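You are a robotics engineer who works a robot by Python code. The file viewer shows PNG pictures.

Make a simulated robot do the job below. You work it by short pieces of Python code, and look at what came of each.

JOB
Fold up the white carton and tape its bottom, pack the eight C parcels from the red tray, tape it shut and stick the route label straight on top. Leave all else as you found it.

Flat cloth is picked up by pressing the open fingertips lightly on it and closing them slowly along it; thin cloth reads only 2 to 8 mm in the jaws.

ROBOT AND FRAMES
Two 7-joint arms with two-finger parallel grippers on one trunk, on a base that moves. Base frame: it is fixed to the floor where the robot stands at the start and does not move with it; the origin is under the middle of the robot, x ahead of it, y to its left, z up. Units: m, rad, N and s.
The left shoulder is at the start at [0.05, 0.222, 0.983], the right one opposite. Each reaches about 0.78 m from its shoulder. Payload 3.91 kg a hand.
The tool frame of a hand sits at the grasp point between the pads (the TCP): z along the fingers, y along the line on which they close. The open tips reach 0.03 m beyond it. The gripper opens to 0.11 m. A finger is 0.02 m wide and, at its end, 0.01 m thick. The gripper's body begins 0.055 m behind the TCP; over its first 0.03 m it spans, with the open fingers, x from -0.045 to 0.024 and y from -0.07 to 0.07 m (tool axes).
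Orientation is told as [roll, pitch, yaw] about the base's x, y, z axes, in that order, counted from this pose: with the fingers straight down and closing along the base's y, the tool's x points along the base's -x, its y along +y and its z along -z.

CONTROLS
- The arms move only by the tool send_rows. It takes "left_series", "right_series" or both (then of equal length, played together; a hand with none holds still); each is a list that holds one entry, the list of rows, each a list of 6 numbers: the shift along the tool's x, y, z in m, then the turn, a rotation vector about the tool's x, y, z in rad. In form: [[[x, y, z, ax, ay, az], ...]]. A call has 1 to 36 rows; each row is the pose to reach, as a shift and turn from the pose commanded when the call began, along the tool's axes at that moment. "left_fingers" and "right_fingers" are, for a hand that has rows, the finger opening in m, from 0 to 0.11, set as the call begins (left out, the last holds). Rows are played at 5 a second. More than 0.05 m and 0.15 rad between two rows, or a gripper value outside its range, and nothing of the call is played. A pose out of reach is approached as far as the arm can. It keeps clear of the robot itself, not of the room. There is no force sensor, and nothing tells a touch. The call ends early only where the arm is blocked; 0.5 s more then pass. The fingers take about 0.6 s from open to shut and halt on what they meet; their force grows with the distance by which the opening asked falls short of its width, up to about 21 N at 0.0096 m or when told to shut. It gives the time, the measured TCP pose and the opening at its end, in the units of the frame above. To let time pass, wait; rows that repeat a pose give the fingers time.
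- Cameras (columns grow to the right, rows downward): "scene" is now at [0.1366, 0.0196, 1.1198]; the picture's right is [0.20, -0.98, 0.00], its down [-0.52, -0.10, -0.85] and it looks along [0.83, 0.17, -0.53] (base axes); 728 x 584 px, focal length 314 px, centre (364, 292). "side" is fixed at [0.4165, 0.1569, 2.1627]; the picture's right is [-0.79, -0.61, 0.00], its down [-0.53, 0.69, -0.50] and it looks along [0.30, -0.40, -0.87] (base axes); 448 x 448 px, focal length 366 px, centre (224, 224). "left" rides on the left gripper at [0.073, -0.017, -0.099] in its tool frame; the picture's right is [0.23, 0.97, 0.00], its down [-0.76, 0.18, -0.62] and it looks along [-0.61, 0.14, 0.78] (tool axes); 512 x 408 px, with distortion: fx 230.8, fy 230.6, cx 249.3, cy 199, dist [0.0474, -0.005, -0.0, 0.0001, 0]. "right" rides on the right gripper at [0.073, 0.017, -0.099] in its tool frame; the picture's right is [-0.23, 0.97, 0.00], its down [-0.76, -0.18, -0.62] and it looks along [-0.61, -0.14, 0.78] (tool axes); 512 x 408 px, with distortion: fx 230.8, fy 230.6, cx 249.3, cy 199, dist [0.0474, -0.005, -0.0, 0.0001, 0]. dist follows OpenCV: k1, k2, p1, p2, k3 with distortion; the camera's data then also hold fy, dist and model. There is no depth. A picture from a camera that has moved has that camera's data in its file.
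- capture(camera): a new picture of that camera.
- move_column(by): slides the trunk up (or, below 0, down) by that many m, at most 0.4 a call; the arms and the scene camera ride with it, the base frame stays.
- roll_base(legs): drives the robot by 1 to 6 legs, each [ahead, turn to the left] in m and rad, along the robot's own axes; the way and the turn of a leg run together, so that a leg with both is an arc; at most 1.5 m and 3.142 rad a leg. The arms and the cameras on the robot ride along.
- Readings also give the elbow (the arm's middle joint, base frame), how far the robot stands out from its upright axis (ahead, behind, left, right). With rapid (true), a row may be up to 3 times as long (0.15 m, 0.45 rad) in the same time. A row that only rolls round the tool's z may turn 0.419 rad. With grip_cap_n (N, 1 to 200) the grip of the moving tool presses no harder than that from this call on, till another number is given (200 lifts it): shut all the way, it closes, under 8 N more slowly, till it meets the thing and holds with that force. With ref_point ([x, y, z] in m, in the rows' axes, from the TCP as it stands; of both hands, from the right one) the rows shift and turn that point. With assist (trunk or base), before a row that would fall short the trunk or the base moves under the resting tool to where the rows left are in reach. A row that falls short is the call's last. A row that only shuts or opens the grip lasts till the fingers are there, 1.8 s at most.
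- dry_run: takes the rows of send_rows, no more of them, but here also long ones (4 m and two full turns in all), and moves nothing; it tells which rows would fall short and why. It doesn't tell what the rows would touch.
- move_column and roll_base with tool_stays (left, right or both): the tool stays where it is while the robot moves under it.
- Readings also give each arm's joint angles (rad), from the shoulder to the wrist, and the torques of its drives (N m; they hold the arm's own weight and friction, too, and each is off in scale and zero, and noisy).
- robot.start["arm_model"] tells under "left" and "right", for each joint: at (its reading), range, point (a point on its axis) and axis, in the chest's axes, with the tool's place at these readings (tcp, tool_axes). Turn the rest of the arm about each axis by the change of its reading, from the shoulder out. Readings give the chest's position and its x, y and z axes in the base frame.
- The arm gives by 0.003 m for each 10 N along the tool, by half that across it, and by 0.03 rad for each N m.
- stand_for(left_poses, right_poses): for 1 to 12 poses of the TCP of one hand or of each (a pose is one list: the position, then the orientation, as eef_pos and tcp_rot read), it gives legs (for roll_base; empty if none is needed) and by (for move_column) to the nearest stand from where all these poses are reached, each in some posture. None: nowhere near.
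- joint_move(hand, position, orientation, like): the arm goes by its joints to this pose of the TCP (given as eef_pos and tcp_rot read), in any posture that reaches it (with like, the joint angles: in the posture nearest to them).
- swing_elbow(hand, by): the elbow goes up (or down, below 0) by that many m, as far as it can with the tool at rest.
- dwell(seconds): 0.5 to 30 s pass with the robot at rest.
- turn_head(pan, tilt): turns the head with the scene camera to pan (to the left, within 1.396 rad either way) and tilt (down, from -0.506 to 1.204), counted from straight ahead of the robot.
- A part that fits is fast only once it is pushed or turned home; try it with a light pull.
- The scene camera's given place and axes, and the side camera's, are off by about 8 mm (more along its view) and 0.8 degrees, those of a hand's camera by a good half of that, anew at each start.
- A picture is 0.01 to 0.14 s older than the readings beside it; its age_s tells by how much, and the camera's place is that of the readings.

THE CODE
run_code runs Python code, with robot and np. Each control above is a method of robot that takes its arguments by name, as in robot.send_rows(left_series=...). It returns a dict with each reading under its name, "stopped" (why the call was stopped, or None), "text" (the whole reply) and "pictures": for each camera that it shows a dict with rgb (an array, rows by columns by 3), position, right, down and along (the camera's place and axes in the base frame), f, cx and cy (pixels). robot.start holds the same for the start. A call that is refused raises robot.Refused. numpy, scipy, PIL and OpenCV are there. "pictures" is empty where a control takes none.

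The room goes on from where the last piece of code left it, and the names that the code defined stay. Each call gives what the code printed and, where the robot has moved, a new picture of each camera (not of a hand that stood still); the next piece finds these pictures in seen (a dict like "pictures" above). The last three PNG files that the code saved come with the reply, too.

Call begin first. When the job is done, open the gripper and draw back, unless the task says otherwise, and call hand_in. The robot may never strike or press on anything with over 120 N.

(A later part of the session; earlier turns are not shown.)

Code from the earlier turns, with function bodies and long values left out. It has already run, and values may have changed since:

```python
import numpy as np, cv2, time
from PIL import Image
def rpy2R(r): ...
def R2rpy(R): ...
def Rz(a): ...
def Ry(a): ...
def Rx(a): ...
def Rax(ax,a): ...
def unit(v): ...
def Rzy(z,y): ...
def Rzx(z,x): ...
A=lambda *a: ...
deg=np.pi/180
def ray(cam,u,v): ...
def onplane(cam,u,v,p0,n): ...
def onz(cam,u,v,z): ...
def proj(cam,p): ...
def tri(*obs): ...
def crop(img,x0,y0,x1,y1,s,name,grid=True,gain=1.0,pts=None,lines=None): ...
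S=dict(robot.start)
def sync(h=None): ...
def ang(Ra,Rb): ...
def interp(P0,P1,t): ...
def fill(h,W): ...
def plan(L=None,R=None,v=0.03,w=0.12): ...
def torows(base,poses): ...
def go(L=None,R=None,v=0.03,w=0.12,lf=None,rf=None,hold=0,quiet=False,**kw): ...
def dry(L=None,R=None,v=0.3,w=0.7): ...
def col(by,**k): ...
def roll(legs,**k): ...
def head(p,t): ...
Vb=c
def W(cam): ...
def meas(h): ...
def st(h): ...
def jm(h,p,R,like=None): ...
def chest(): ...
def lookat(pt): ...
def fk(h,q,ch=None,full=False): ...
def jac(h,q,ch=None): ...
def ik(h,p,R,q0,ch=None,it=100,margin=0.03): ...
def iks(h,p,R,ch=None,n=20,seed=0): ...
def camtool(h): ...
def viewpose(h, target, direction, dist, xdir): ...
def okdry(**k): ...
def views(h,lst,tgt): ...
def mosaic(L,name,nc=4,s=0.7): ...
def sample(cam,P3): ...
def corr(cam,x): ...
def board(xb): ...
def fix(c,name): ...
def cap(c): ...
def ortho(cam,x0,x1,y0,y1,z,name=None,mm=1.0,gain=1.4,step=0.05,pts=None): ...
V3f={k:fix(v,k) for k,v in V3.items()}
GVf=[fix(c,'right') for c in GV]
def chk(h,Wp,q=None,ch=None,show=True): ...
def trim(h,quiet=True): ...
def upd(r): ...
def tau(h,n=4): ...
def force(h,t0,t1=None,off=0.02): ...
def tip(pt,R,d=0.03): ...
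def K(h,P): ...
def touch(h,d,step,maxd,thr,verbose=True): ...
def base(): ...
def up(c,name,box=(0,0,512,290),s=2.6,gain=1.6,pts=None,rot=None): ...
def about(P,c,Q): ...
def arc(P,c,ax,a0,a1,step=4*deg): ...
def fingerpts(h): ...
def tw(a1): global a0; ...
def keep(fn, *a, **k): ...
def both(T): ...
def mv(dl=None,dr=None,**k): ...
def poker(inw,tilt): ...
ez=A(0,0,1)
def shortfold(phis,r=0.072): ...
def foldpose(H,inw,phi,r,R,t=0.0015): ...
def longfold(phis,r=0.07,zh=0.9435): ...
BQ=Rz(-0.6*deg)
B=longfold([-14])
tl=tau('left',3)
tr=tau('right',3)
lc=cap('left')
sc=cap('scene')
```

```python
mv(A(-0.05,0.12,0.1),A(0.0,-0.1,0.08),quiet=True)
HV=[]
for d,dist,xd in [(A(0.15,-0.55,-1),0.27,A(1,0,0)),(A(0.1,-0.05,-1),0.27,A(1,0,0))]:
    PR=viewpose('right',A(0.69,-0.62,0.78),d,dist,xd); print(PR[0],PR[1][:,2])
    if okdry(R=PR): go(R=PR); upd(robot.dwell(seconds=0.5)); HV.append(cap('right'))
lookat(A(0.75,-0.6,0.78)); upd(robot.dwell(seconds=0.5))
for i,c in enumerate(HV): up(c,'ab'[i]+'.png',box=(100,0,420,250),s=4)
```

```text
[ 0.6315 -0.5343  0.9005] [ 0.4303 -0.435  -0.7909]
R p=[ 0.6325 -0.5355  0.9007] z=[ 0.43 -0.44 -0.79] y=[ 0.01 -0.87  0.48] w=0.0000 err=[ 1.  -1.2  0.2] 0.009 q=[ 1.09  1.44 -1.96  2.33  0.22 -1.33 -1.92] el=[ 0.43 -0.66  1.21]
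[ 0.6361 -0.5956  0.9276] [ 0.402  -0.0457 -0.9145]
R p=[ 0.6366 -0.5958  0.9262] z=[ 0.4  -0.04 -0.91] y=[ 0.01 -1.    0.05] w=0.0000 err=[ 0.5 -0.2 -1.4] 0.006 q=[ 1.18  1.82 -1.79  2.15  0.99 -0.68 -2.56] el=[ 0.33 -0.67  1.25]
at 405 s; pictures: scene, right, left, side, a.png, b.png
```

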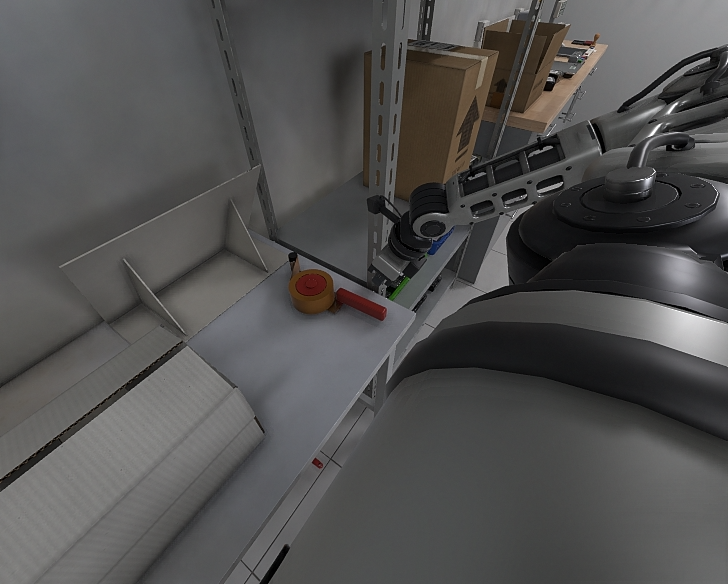

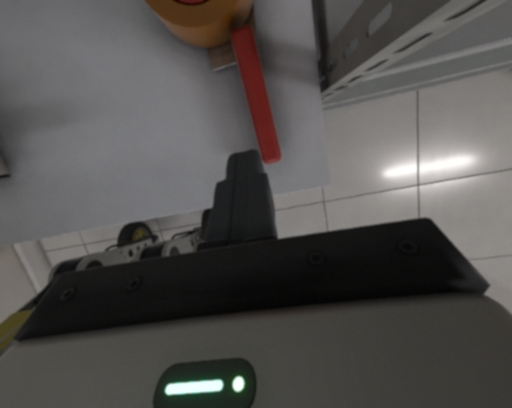

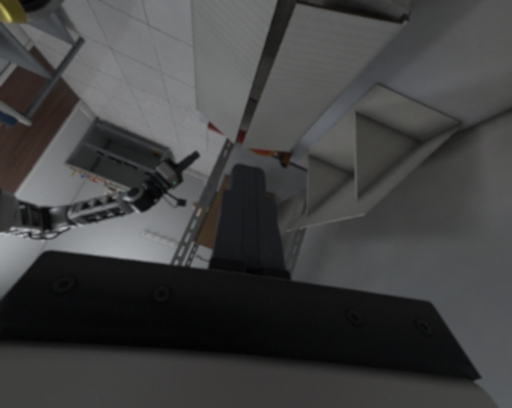

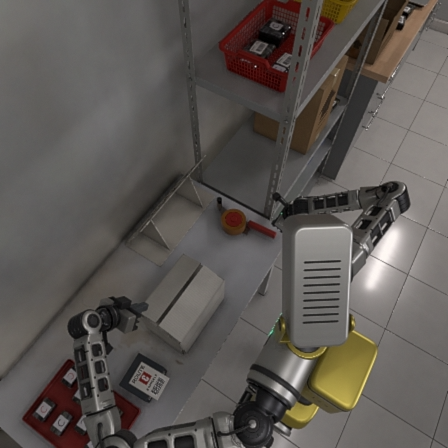

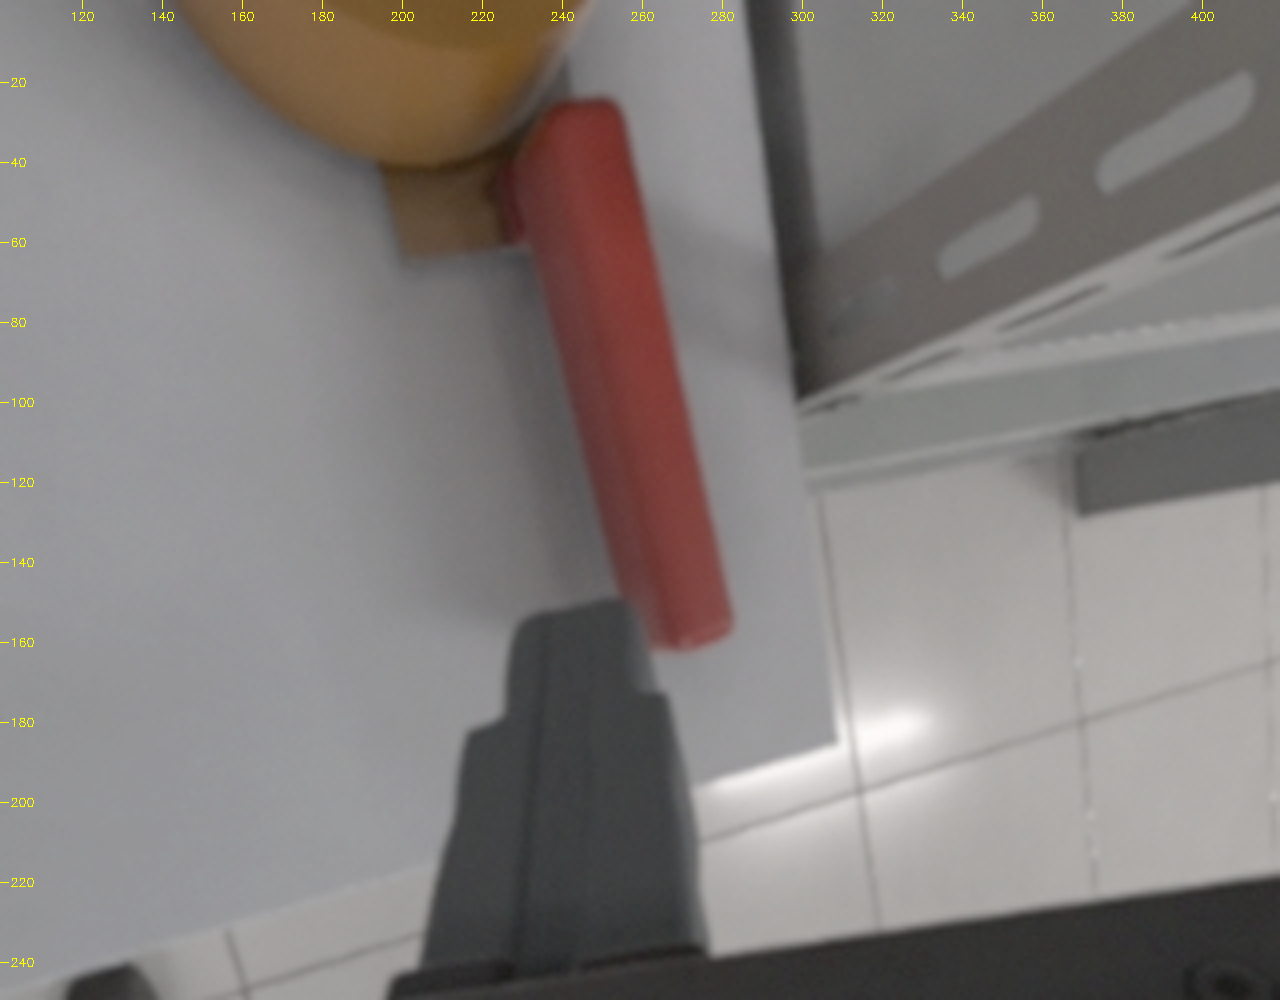

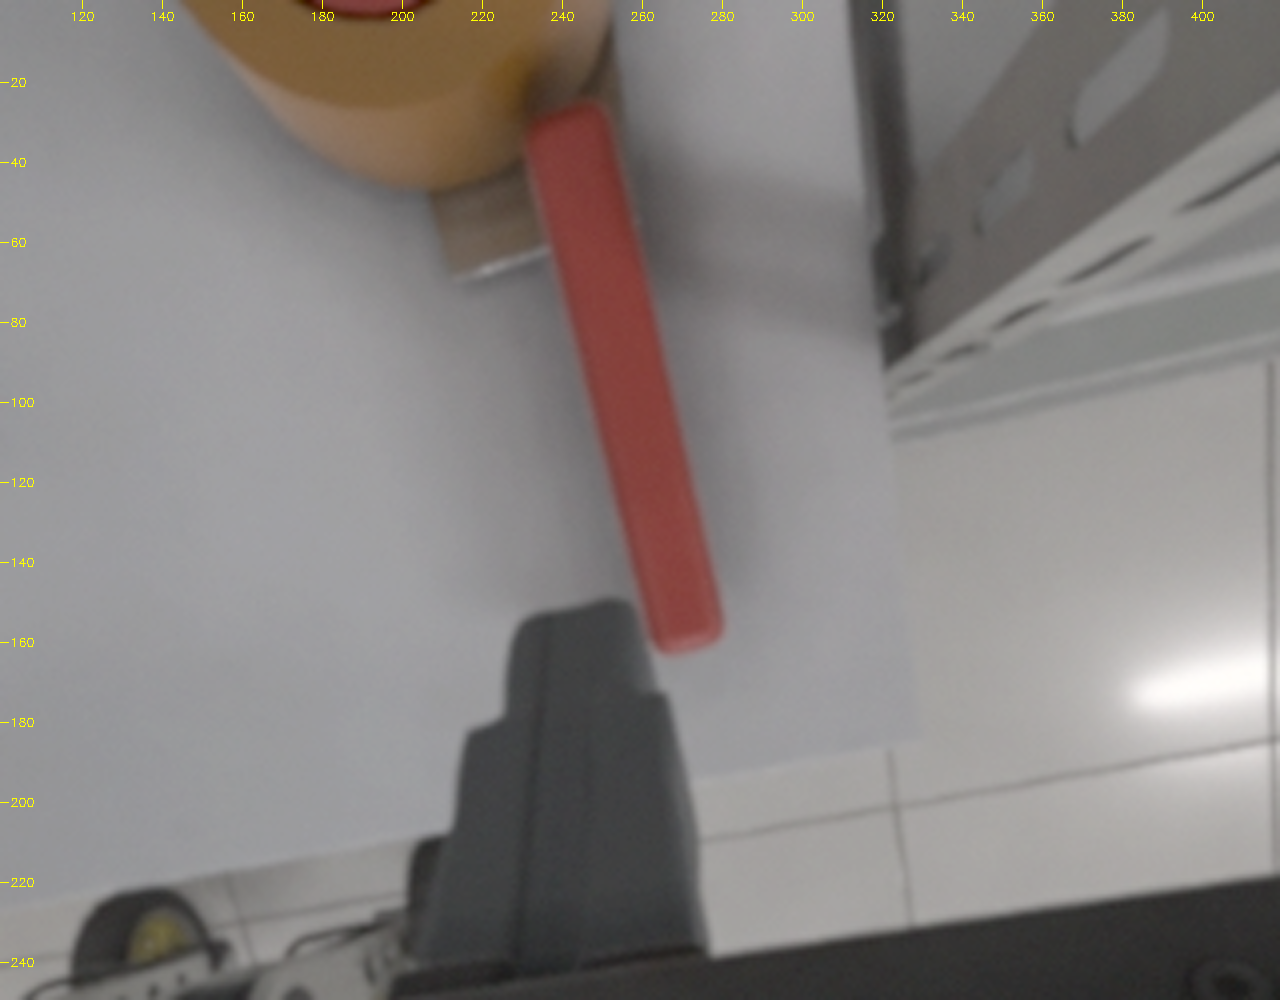

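```python
sc=cap('scene')
print('rear',tri((HV[0],274,159),(HV[1],271,160),(GVf[1],283.5,179.5))); print('front',tri((HV[0],246,25),(HV[1],241,27)))
print('plate',tri((HV[0],201,64),(HV[1],213,68.5),(V3f['right'],240,51)))
print('table corner',tri((HV[0],309.5,185),(HV[1],329.5,183.5)))
def boxlines(c,Rm,h):
    V=np.array([[a,b,d] for a in(-1,1) for b in(-1,1) for d in(-1,1)])*h; V=c+V@Rm.T
    return [V[[i,j]] for i in range(8) for j in range(i+1,8) if bin(i^j).count('1')==1]
def overlay(cam,L3,box,s,gain=1.5): return crop(cam,*box,s,None,gain=gain,lines=[proj(cam,l) for l in L3])
Lh=boxlines(A(0.695,-0.6155,0.779),Rz(3.6*deg),A(0.067,0.009,0.016))
a=overlay(HV[0],Lh,(200,0,310,180),4); b=overlay(HV[1],Lh,(200,0,310,180),4); c=overlay(sc,Lh,(320,255,400,375),6)
Image.fromarray(np.hstack([a,b,c])).save('a.png')
```

```text
rear (array([ 0.6358, -0.6168,  0.7911]), array([0.0003, 0.0004, 0.0002]))
front (array([ 0.7629, -0.611 ,  0.7923]), array([0.0004, 0.0004]))
plate (array([ 0.7466, -0.5708,  0.7521]), array([0.0009, 0.0002, 0.0008]))
table corner (array([ 0.5864, -0.6854,  0.7518]), array([0.0003, 0.0003]))
at 405 s; pictures: a.png
```

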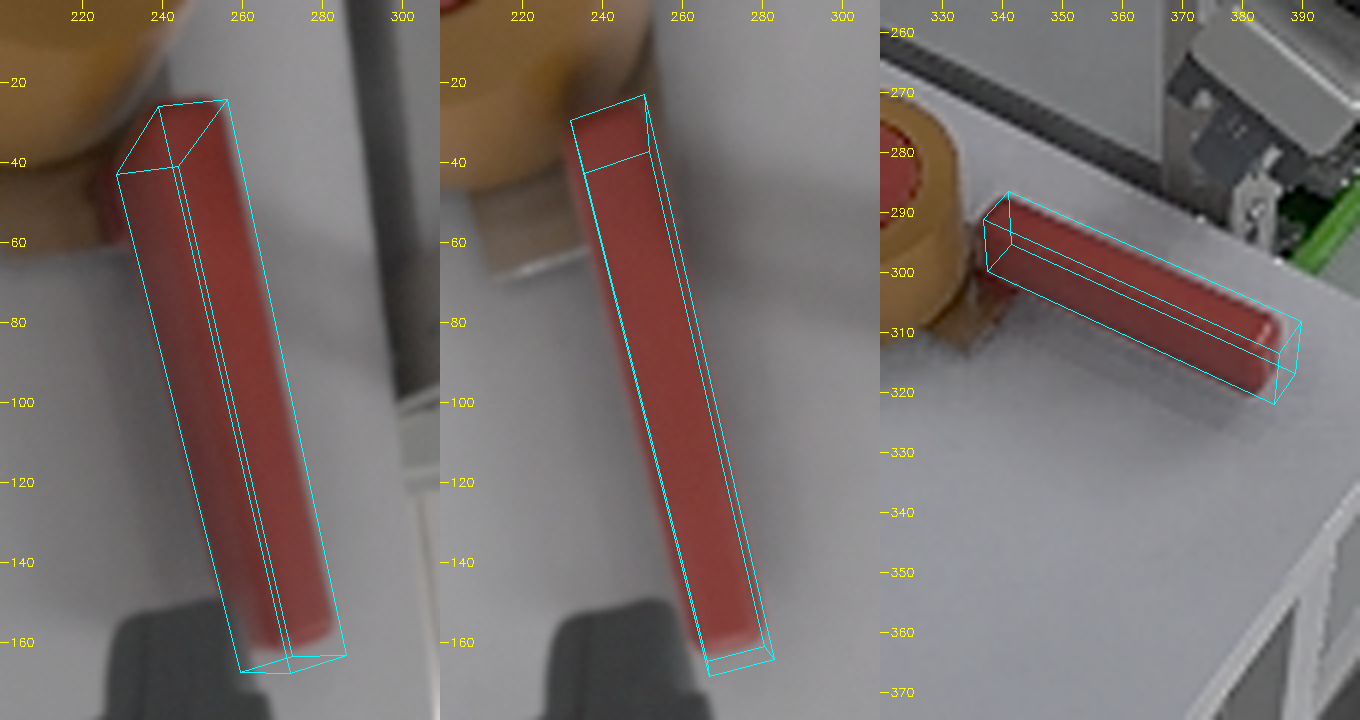

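```python
gy=2.8*deg
G0=(A(0.9288,-0.6327,0.778),np.column_stack([-A(np.cos(gy),np.sin(gy),0),A(-np.sin(gy),np.cos(gy),0),ez]))  # columns u,w,n (left-handed, only used as axes)
beta=18*deg
def gun2tool(o,u,w,n,uT=0.243,wT=0.0294,nT=0.006):
    return o+u*uT+w*wT+n*nT, Rzx(-u*np.cos(beta)-n*np.sin(beta),-u*np.sin(beta)+n*np.cos(beta))
GP=gun2tool(G0[0],*G0[1].T); print(GP)
print('rear shelf',onz(fix(Vb,'right'),320,207,0))
head(0,0.8)
WR=[(A(0.62,-0.5,1.02),None),(A(0.66,-0.33,1.14),Rzx(A(0.3,0,-1),A(1,-1,0)))]
WL=[(A(0.68,0.04,1.14),Rzx(A(0.3,0,-1),A(1,1,0)))]
if okdry(R=WR): go(R=WR)
if okdry(L=WL): go(L=WL)
print(S['stands out'])
```

```text
(array([ 0.6847, -0.6152,  0.784 ]), array([[ 0.3086,  0.0488,  0.9499],
       [ 0.0151, -0.9988,  0.0465],
       [ 0.9511,  0.    , -0.309 ]]))
rear shelf [-0.7822 -0.4219  0.    ]
right hand would fall short: row 1, 2, 3 (row 1: joint 4 at its end (1 is at the shoulder); short by 0.012 m and 0.0 rad; another posture of the arm reaches the last pose; with assist the robot looks for a place from which the rows are in reach)
L p=[0.6801 0.0398 1.1411] z=[ 0.29  0.   -0.96] y=[ 0.69 -0.69  0.21] w=0.0000 err=[ 0.1 -0.2  1.1] 0.004 q=[ 1.8   1.01 -1.44  2.37  1.6  -1.66 -0.97] el=[0.56 0.32 1.28]
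[0.384, 0.293, 0.525, 0.574]
at 409 s; pictures: scene, left, side
```

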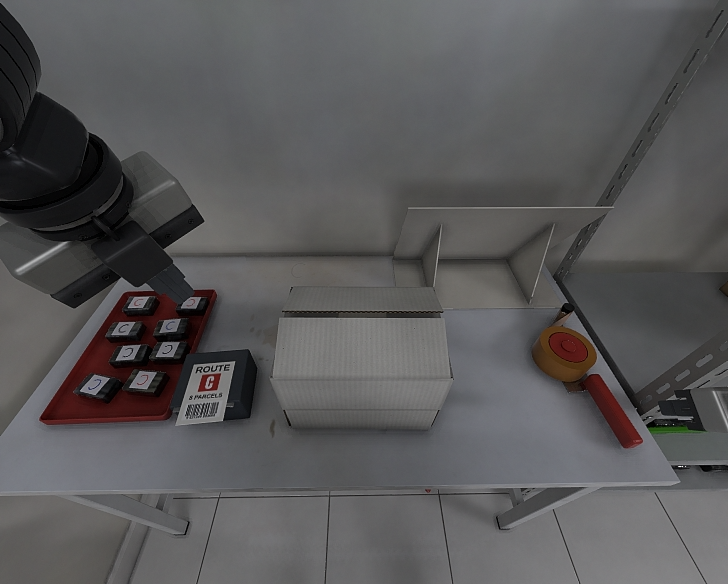

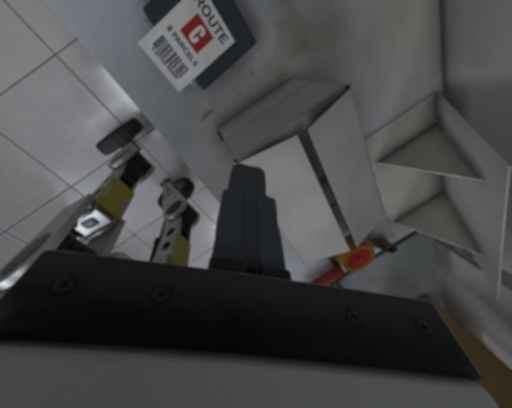

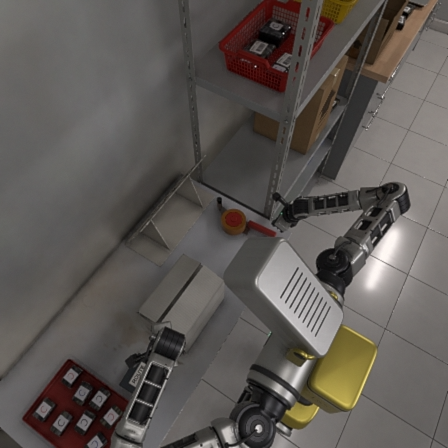

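```python
roll([[-0.33,0]]); print(base())
WR=[(A(0.40,-0.5,1.0),None),(A(0.40,-0.33,1.12),Rzx(A(0.3,0,-1),A(1,-1,0)))]
if okdry(R=WR):
    go(R=WR); print(S['stands out'])
    b=base(); roll([[0,-np.pi/2-b[2]]]); b=base(); print(b)
    roll([[b[1]+0.62,0]]); b=base(); print(b)
    roll([[0,-b[2]]]); print(base())
```

```text
base [0.0215, -0.143, 0.09] [0.384, 0.293, 0.525, 0.574]
[ 0.009  -0.1443  0.0027]
R p=[ 0.4006 -0.3298  1.1233] z=[ 0.29 -0.   -0.96] y=[-0.69 -0.69 -0.21] w=0.0000 err=[0.6 0.2 3.3] 0.004 q=[ 1.61  0.93 -1.34  2.19  1.46 -1.68 -1.1 ] el=[ 0.25 -0.6   1.25]
[0.435, 0.293, 0.525, 0.512]
base [0.0188, -0.1429, -1.507] [0.436, 0.293, 0.525, 0.511]
[ 0.0063 -0.144  -1.5943]
base [0.0497, -0.6173, -1.509] [0.435, 0.293, 0.525, 0.511]
[-0.0043 -0.6193 -1.5963]
base [0.0473, -0.6173, 0.114] [0.436, 0.293, 0.525, 0.511]
[-0.0067 -0.6191  0.0267]
at 427 s; pictures: scene, right, left, side
```

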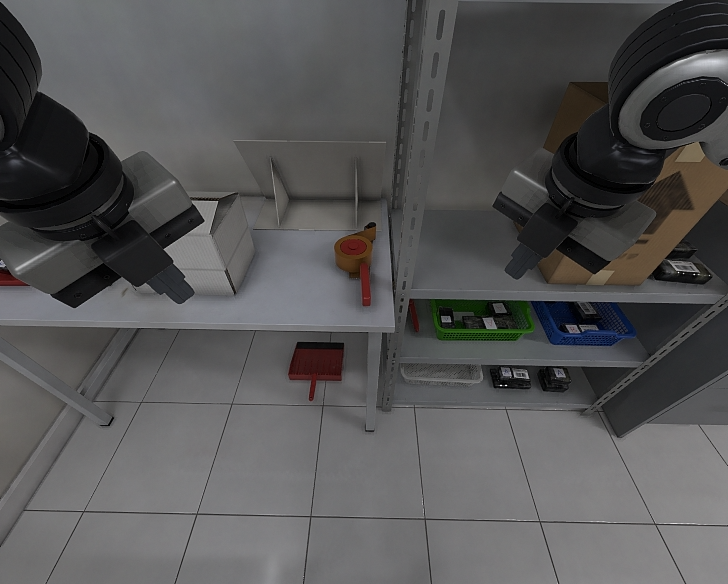

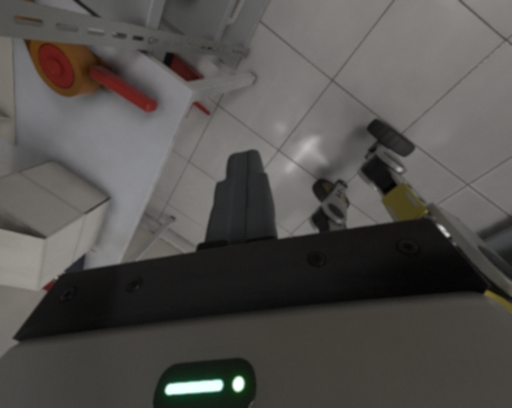

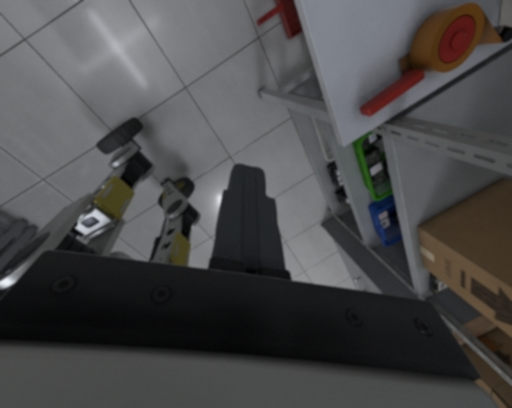

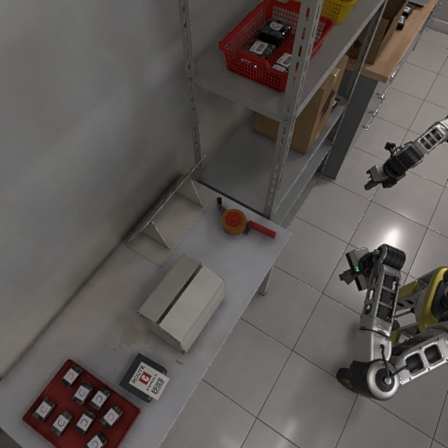

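```python
roll([[0.10,0]]); col(-0.15); print(base())
pg_,Rg_=GP
WL=[(A(0.52,-0.55,0.93),Rzx(A(0.7,0,-0.7),A(1,0,1))),(pg_-Rg_[:,2]*0.11,Rg_)]
print(dry(L=WL+[GP,(pg_+A(0,0,0.15),Rg_)])); chk('left',WL+[GP])
if okdry(L=WL+[GP]):
    go(L=WL,lf=0.05); trim('left',False)
    lc=cap('left'); Lh=boxlines(A(0.6985,-0.6145,0.778),Rz(gy),A(0.0645,0.009,0.015))
    Image.fromarray(overlay(lc,Lh,(100,0,400,280),3.5)).save('a.png')
```

```text
base [0.1494, -0.6053, 0.111] [0.436, 0.293, 0.525, 0.511]
chest [0.1475, -0.6075, 1.084] [-0.326, 0.156]
[ 0.0966 -0.616   0.0237]
every row is in reach
True [ 0.52 -0.55  0.93] [ 1.71  0.48 -1.78  2.23  0.8  -1.54 -1.34] [ 0.41 -0.27  1.12]
True [ 0.58  -0.62   0.818] [ 1.4   0.08 -2.12  1.74  0.09 -1.62 -1.01] [ 0.43 -0.38  1.02]
True [ 0.685 -0.615  0.784] [ 1.34  0.02 -2.13  1.27  0.08 -1.23 -1.03] [ 0.43 -0.4   1.01]
L p=[ 0.5807 -0.6217  0.8176] z=[ 0.95  0.05 -0.31] y=[ 0.05 -1.   -0.  ] w=0.0493 err=[ 0.5 -1.4 -0.4] 0.006 q=[ 1.39  0.07 -2.12  1.73  0.09 -1.63 -1.02] el=[ 0.43 -0.38  1.02]
L p=[ 0.5789 -0.618   0.819 ] z=[ 0.95  0.04 -0.31] y=[ 0.05 -1.    0.  ] w=0.0493 err=[-1.2  2.3  1. ] 0.006 q=[ 1.4   0.09 -2.12  1.75  0.09 -1.62 -1.01] el=[ 0.43 -0.38  1.02]
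at 436 s; pictures: scene, right, left, side, a.png
```

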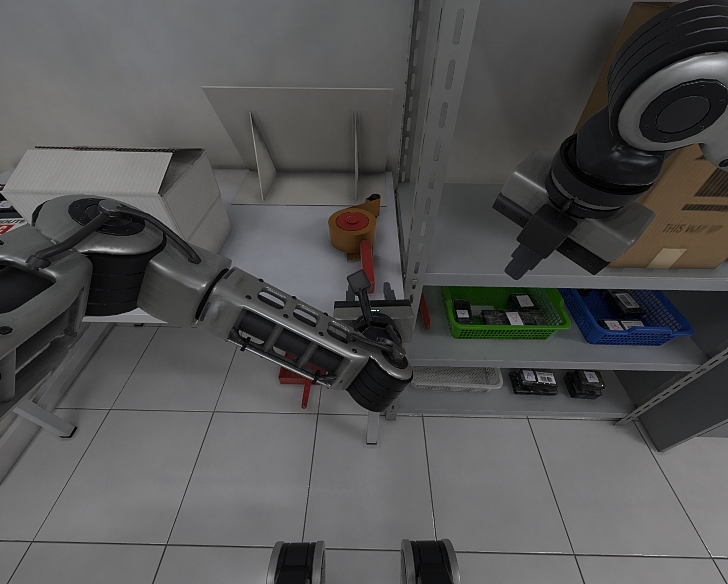

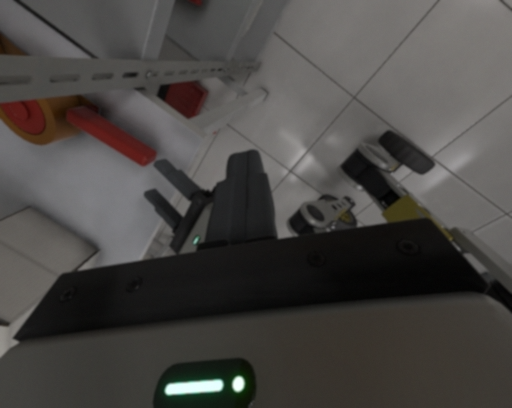

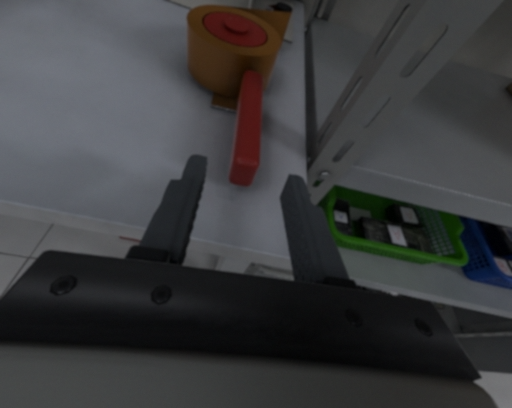

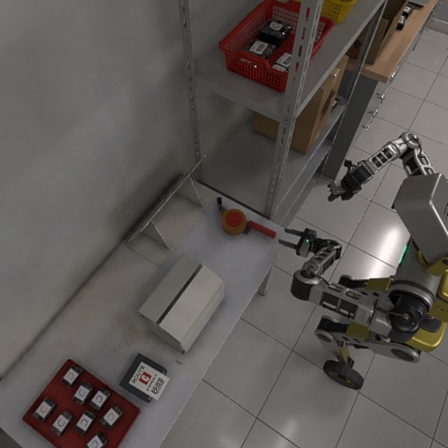

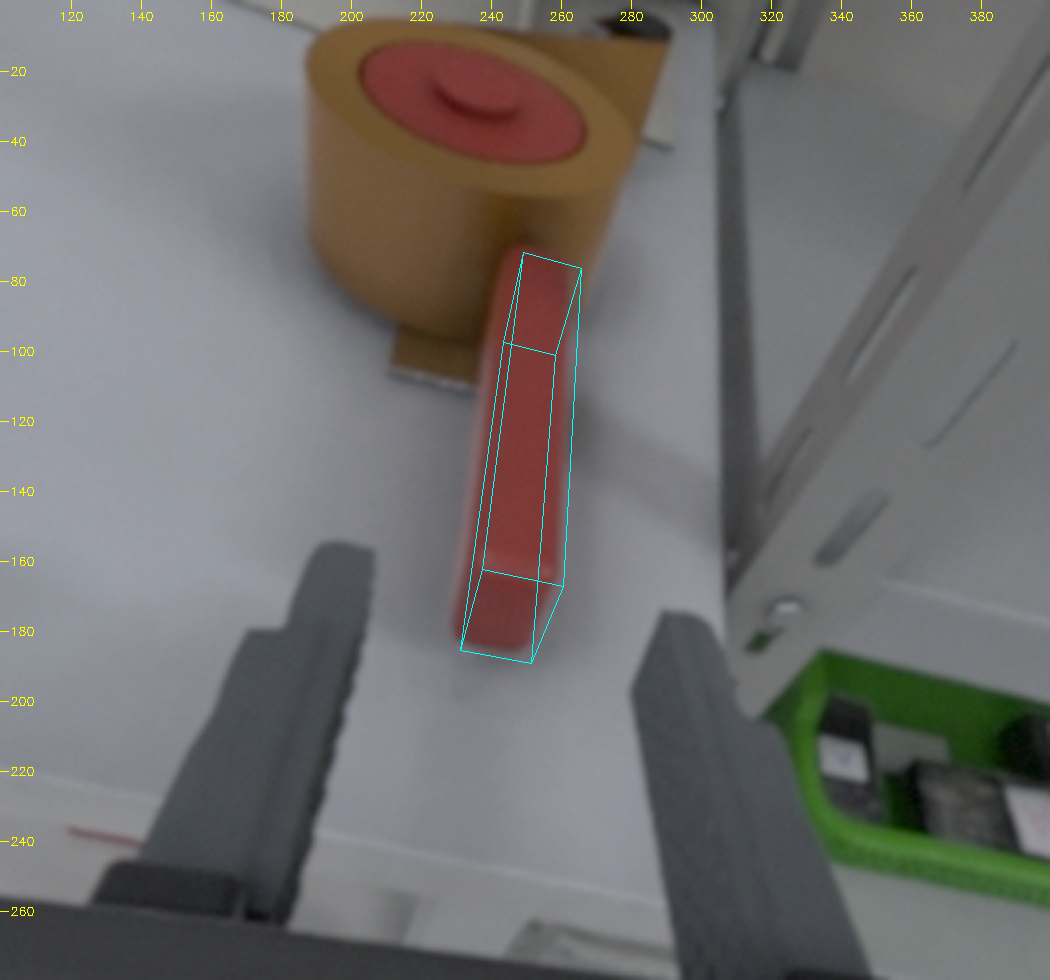

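```python
go(L=(pg_-Rg_[:,2]*0.02,Rg_),v=0.012); t0=tau('left',2)
go(L=GP,v=0.004); print(force('left',t0))
lc=cap('left'); rc=cap('right')
a=up(lc,None,box=(130,0,370,290),s=3); b=up(rc,None,box=(20,70,260,260),s=4.58)
Image.fromarray(np.hstack([a,b[:a.shape[0]]])).save('a.png')
go(lf=0.0,hold=3); print(force('left',t0)); GRIP_MEAS=meas('left'); lc_grip=cap('left')
```

```text
L p=[ 0.6642 -0.6119  0.7912] z=[ 0.95  0.05 -0.31] y=[ 0.05 -1.    0.  ] w=0.0493 err=[-1.5  4.2  1. ] 0.004 q=[ 1.35  0.05 -2.11  1.39  0.07 -1.31 -1.04] el=[ 0.43 -0.39  1.01]
L p=[ 0.6836 -0.6129  0.7836] z=[ 0.95  0.04 -0.31] y=[ 0.05 -1.    0.  ] w=0.0493 err=[-1.1  2.3 -0.4] 0.005 q=[ 1.35  0.03 -2.13  1.29  0.08 -1.24 -1.02] el=[ 0.43 -0.4   1.01]
[-0.2418 -0.1706 -0.2801]
L p=[ 0.6833 -0.6129  0.7835] z=[ 0.95  0.05 -0.31] y=[ 0.05 -1.    0.  ] w=0.0218 err=[-1.4  2.3 -0.5] 0.005 q=[ 1.35  0.02 -2.13  1.29  0.08 -1.24 -1.03] el=[ 0.43 -0.4   1.01]
[ 0.975  -0.7991 -0.546 ]
at 442 s; pictures: scene, left, side, a.png
```

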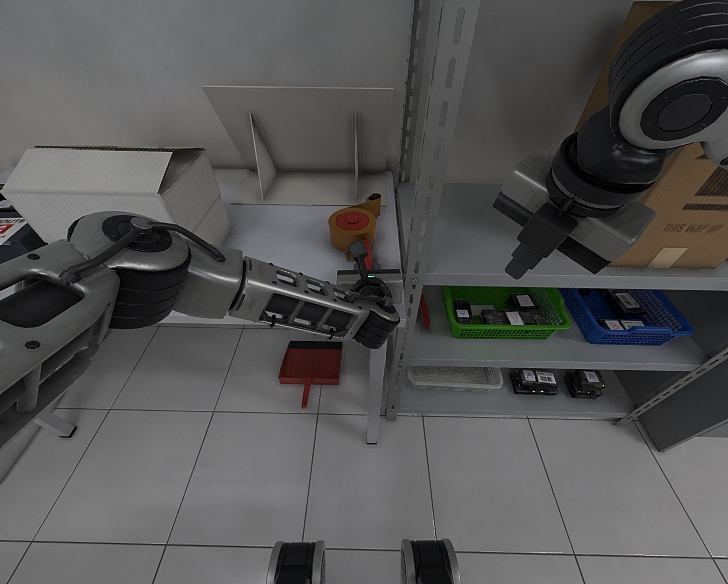

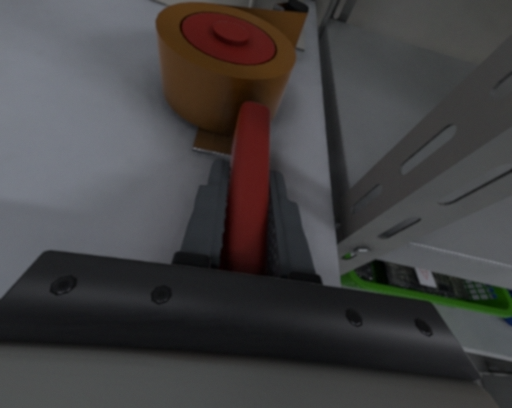

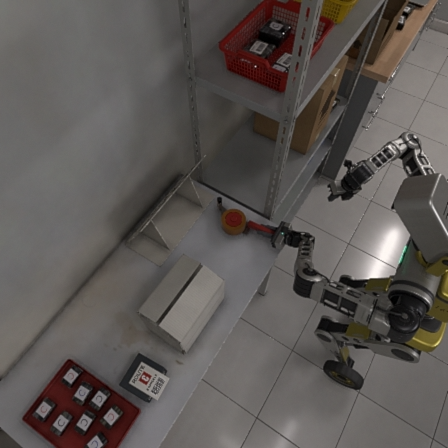

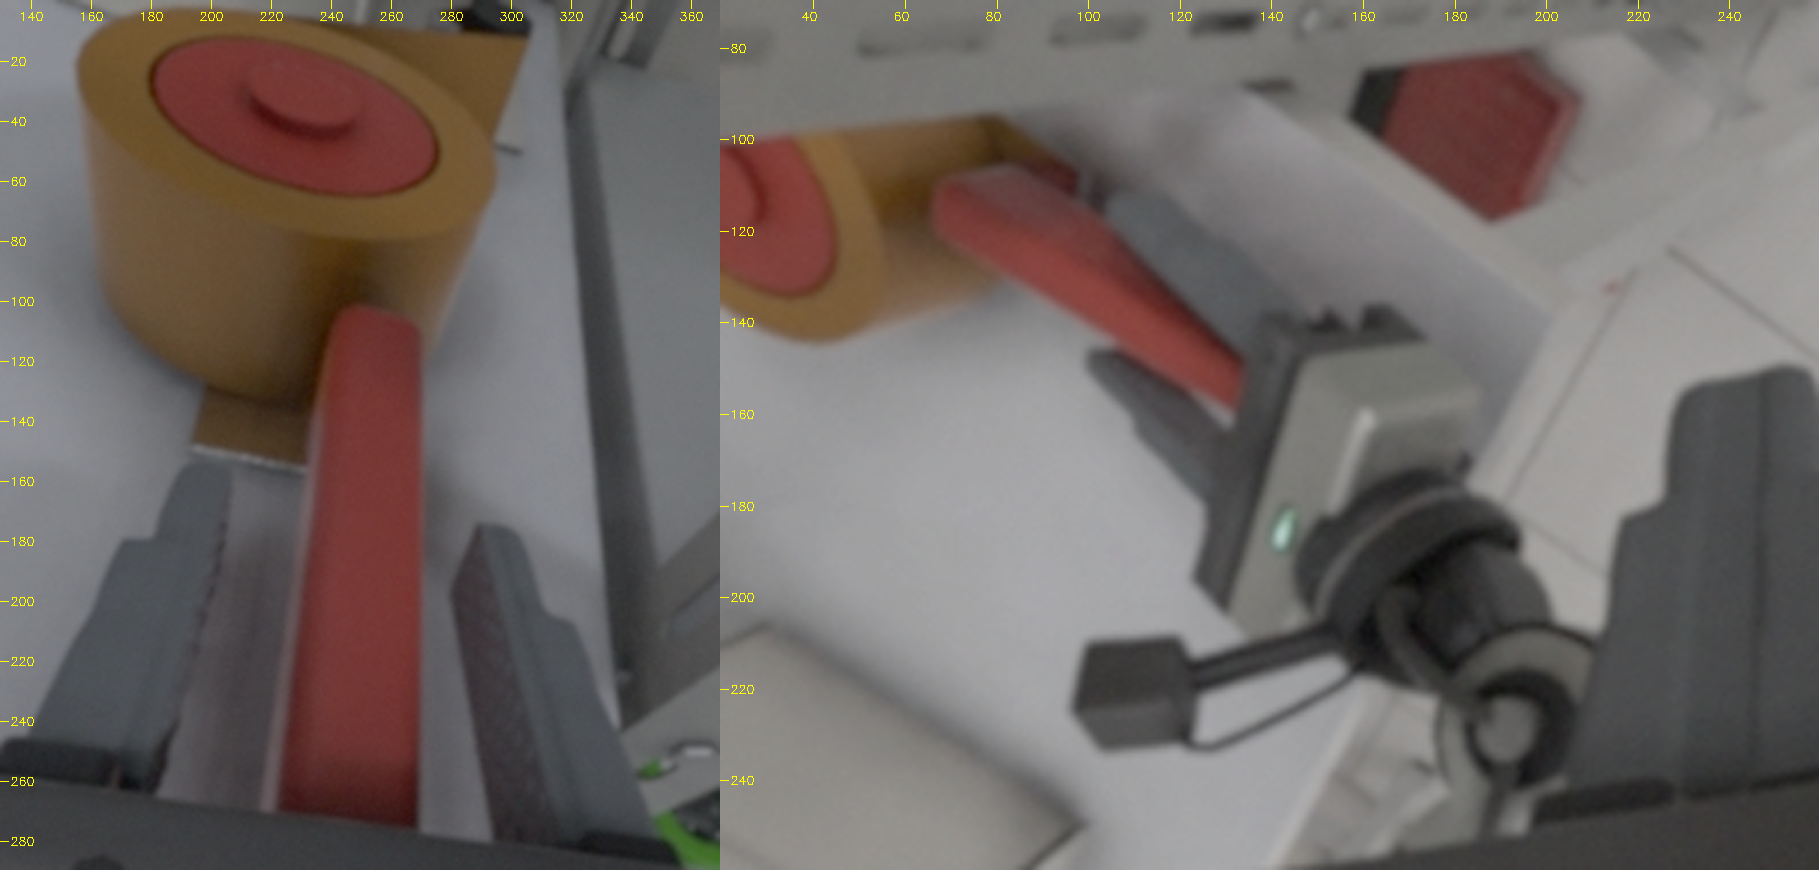

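```python
t0=tau('left',3)
mv(A(0,0,0.03),v=0.005); t1=tau('left',3); print(t1-t0)
lc=cap('left')
Image.fromarray(np.hstack([up(lc_grip,None,box=(130,0,370,290),s=3),up(lc,None,box=(130,0,370,290),s=3)])).save('a.png')
p,R,J,_=jac('left',S['left_joint angles']); print(np.linalg.lstsq(J.T,t1-t0,rcond=None)[0])
```

```text
L p=[ 0.6823 -0.6139  0.8144] z=[ 0.95  0.05 -0.31] y=[ 0.05 -1.    0.  ] w=0.0218 err=[-2.4  1.3  0.4] 0.004 q=[ 1.41  0.05 -2.1   1.38  0.12 -1.27 -1.07] el=[ 0.43 -0.39  1.03]
[ 3.0633  0.8033  1.2667 -0.76   -1.02   -0.8033 -0.11  ]
[-0.8141  2.3291  5.8702 -0.0684 -0.2088 -0.1987]
at 447 s; pictures: scene, left, side, a.png
```

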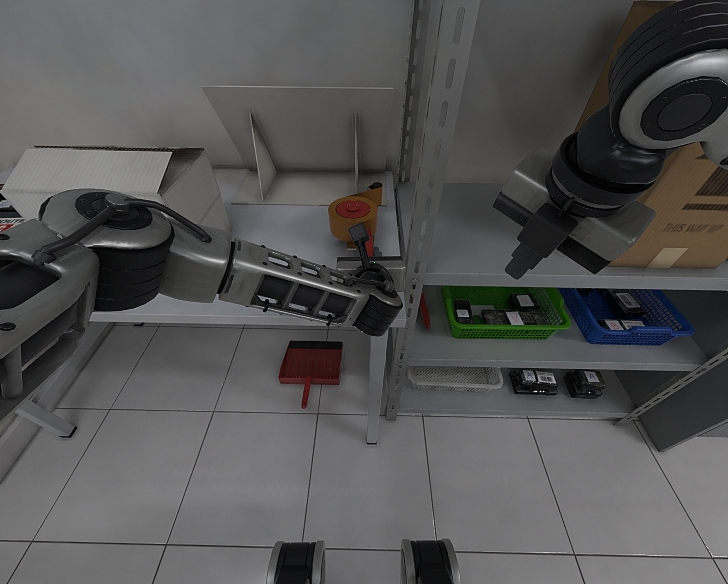

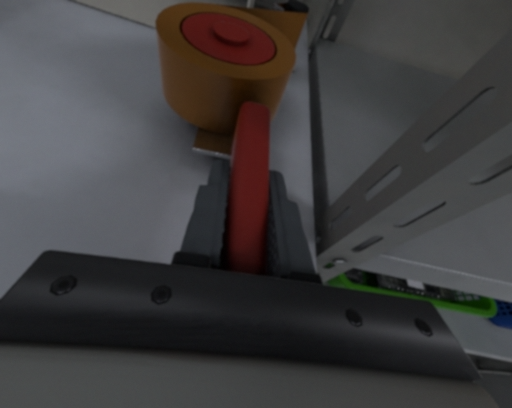

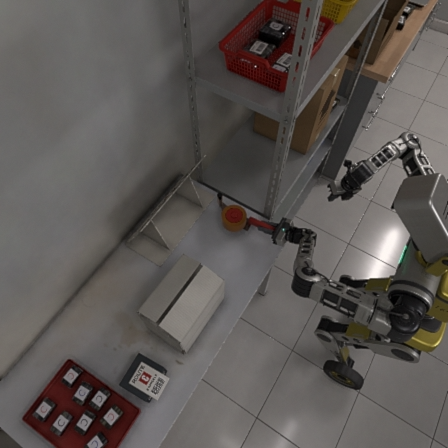

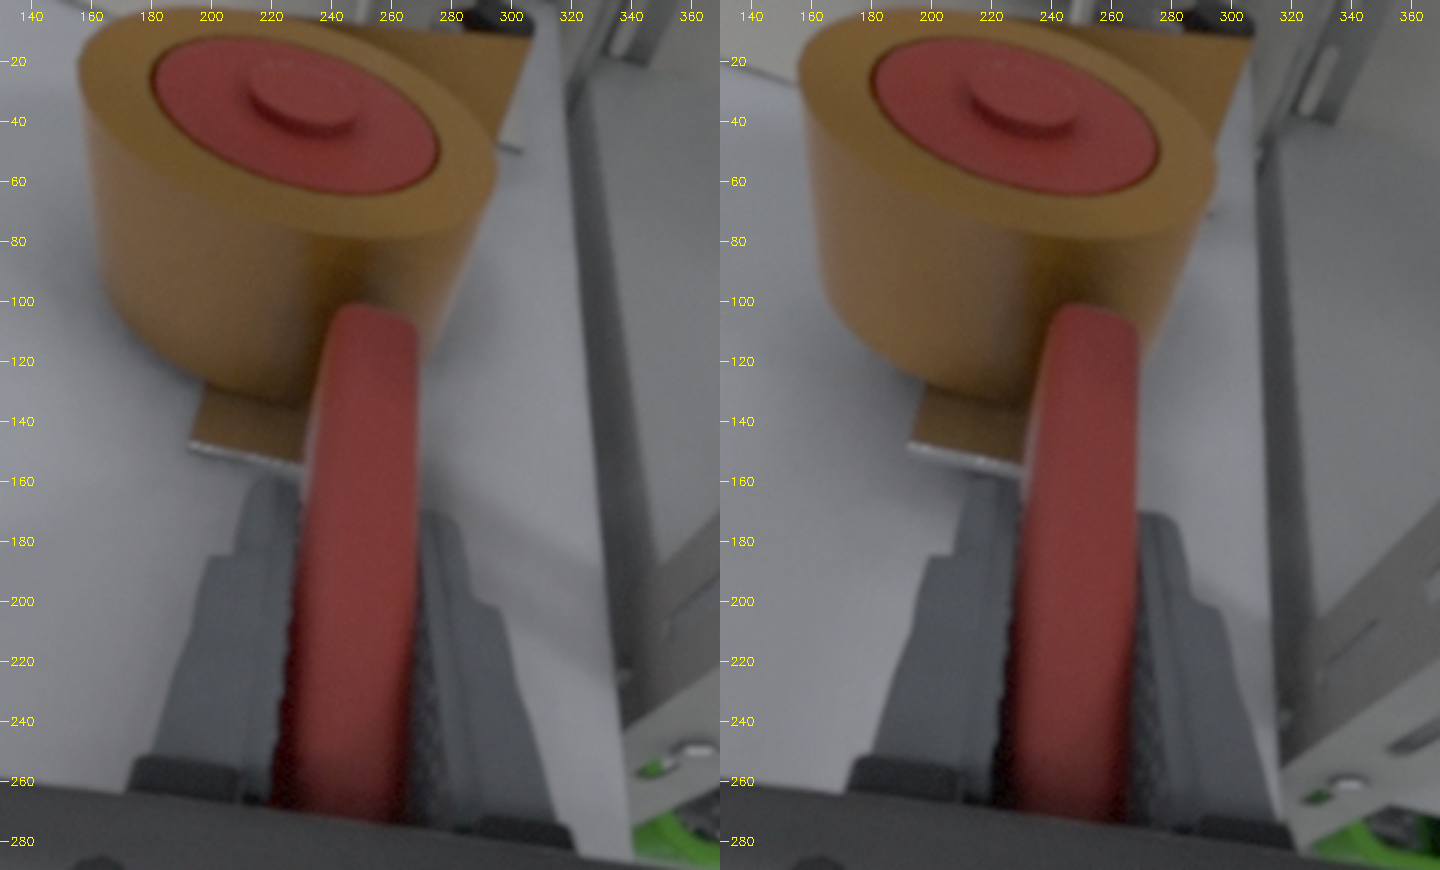

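```python
pm,Rm=GRIP_MEAS
GT=dict(o=Rm.T@(G0[0]+A(0,0.001,0)-pm),u=Rm.T@G0[1][:,0],w=Rm.T@G0[1][:,1],n=Rm.T@G0[1][:,2])
def gunpose(o,u,n):
    Fw=np.column_stack([u,n,np.cross(u,n)]); Ft=np.column_stack([GT['u'],GT['n'],np.cross(GT['u'],GT['n'])])
    R=Fw@Ft.T; return (np.array(o)-R@GT['o'],R)
def gunnow(P=None):
    p,R=meas('left') if P is None else P; return p+R@GT['o'],R@GT['u'],R@GT['w'],R@GT['n']
mv(A(-0.02,0.06,0.10),v=0.012); col(0.15); roll([[-0.10,0]]); print(base())
P1=gunpose(A(0.48,-0.47,0.88),ez,A(1,0,0))
P2=gunpose(A(0.48,-0.47,0.88),ez,A(0,1,0)); P3=gunpose(A(0.47,-0.47,0.88),ez,A(-1,0,0))
print(P1[0],P2[0],P3[0]); chk('left',[P1,P2,P3]); print(dry(L=[P1,P2]))
```

```text
L p=[ 0.664  -0.5543  0.9142] z=[ 0.95  0.04 -0.31] y=[ 0.05 -1.    0.  ] w=0.0218 err=[-0.7  0.9  0.2] 0.004 q=[ 1.67  0.32 -2.06  1.79  0.24 -1.34 -1.14] el=[ 0.42 -0.31  1.11]
chest [0.1495, -0.6075, 1.2352] [-0.476, 0.006]
base [0.051, -0.6183, 0.11] [0.602, 0.293, 0.363, 0.511]
[-0.0031 -0.6204  0.0227]
[ 0.4855 -0.4392  1.1243] [ 0.4492 -0.4645  1.1243] [ 0.4645 -0.5008  1.1243]
True [ 0.485 -0.439  1.124] [ 1.86  0.45 -1.85  1.17  2.06 -1.79 -2.46] [ 0.31 -0.28  1.31]
True [ 0.449 -0.465  1.124] [ 2.04  0.75 -1.98  1.71  2.12 -1.22 -0.77] [ 0.25 -0.2   1.33]
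True [ 0.465 -0.501  1.124] [ 2.33  0.42 -2.28  1.85  1.87 -0.98  1.17] [ 0.25 -0.28  1.42]
every row is in reach
at 453 s; pictures: scene, right, left, side
```

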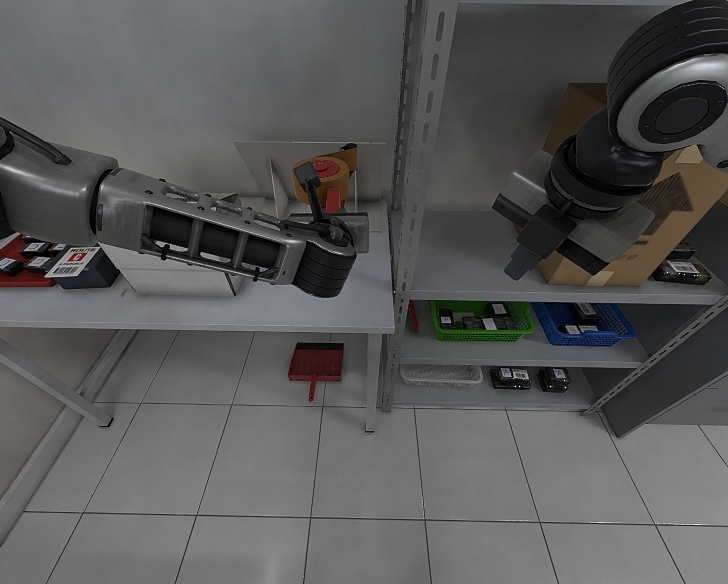

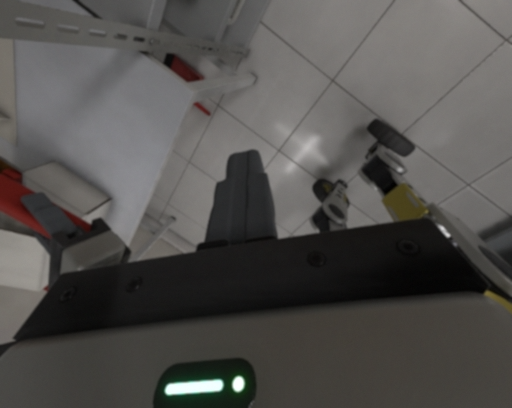

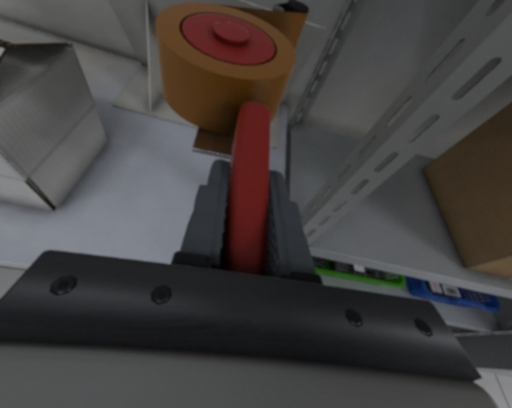

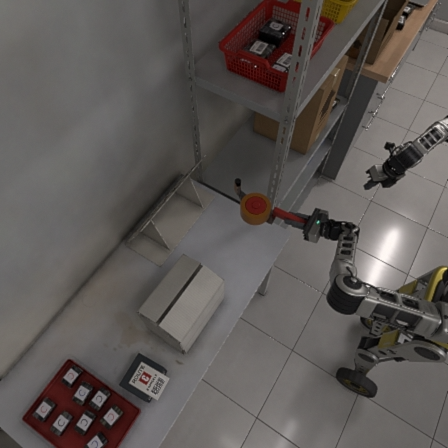

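```python
go(L=[P1,P2,P3],v=0.025,w=0.1)
lookat(A(0.47,-0.5,0.98)); upd(robot.dwell(seconds=0.5))
def gunlines(P=None):
    o,u,w,n=gunnow(P); L=[]
    t=np.linspace(0,2*np.pi,25)[:,None]
    for c,r,hs in ((o,0.012,(-0.0245,0.0245)),(o+u*0.106+w*0.058,0.054,(-0.024,0.021))):
        for h in hs: L.append(c+n*h+r*(np.cos(t)*u+np.sin(t)*w))
    L+=boxlines(o+u*0.2295+w*0.0294,np.column_stack([u,w,n]),A(0.0645,0.011,0.015))
    L.append(np.array([o+u*0.0114+w*0.024+n*0.025,o+u*0.019+w*0.015+n*0.025]))
    return L
sc=cap('scene'); uv=proj(sc,gunnow()[0]); print(uv)
box=(int(uv[0]-80),int(uv[1]-170),int(uv[0]+100),int(uv[1]+30))
Image.fromarray(np.hstack([overlay(sc,gunlines(),box,4),overlay(sc,[],box,4)])).save('a.png')
```

```text
L p=[ 0.4646 -0.5006  1.1229] z=[ 0.31 -0.   -0.95] y=[0. 1. 0.] w=0.0218 err=[ 0.1  0.1 -1.4] 0.007 q=[ 2.24  0.48 -2.17  1.85  1.78 -1.08  1.2 ] el=[ 0.26 -0.27  1.39]
[354.7904 325.7668]
at 466 s; pictures: scene, left, side, a.png
```

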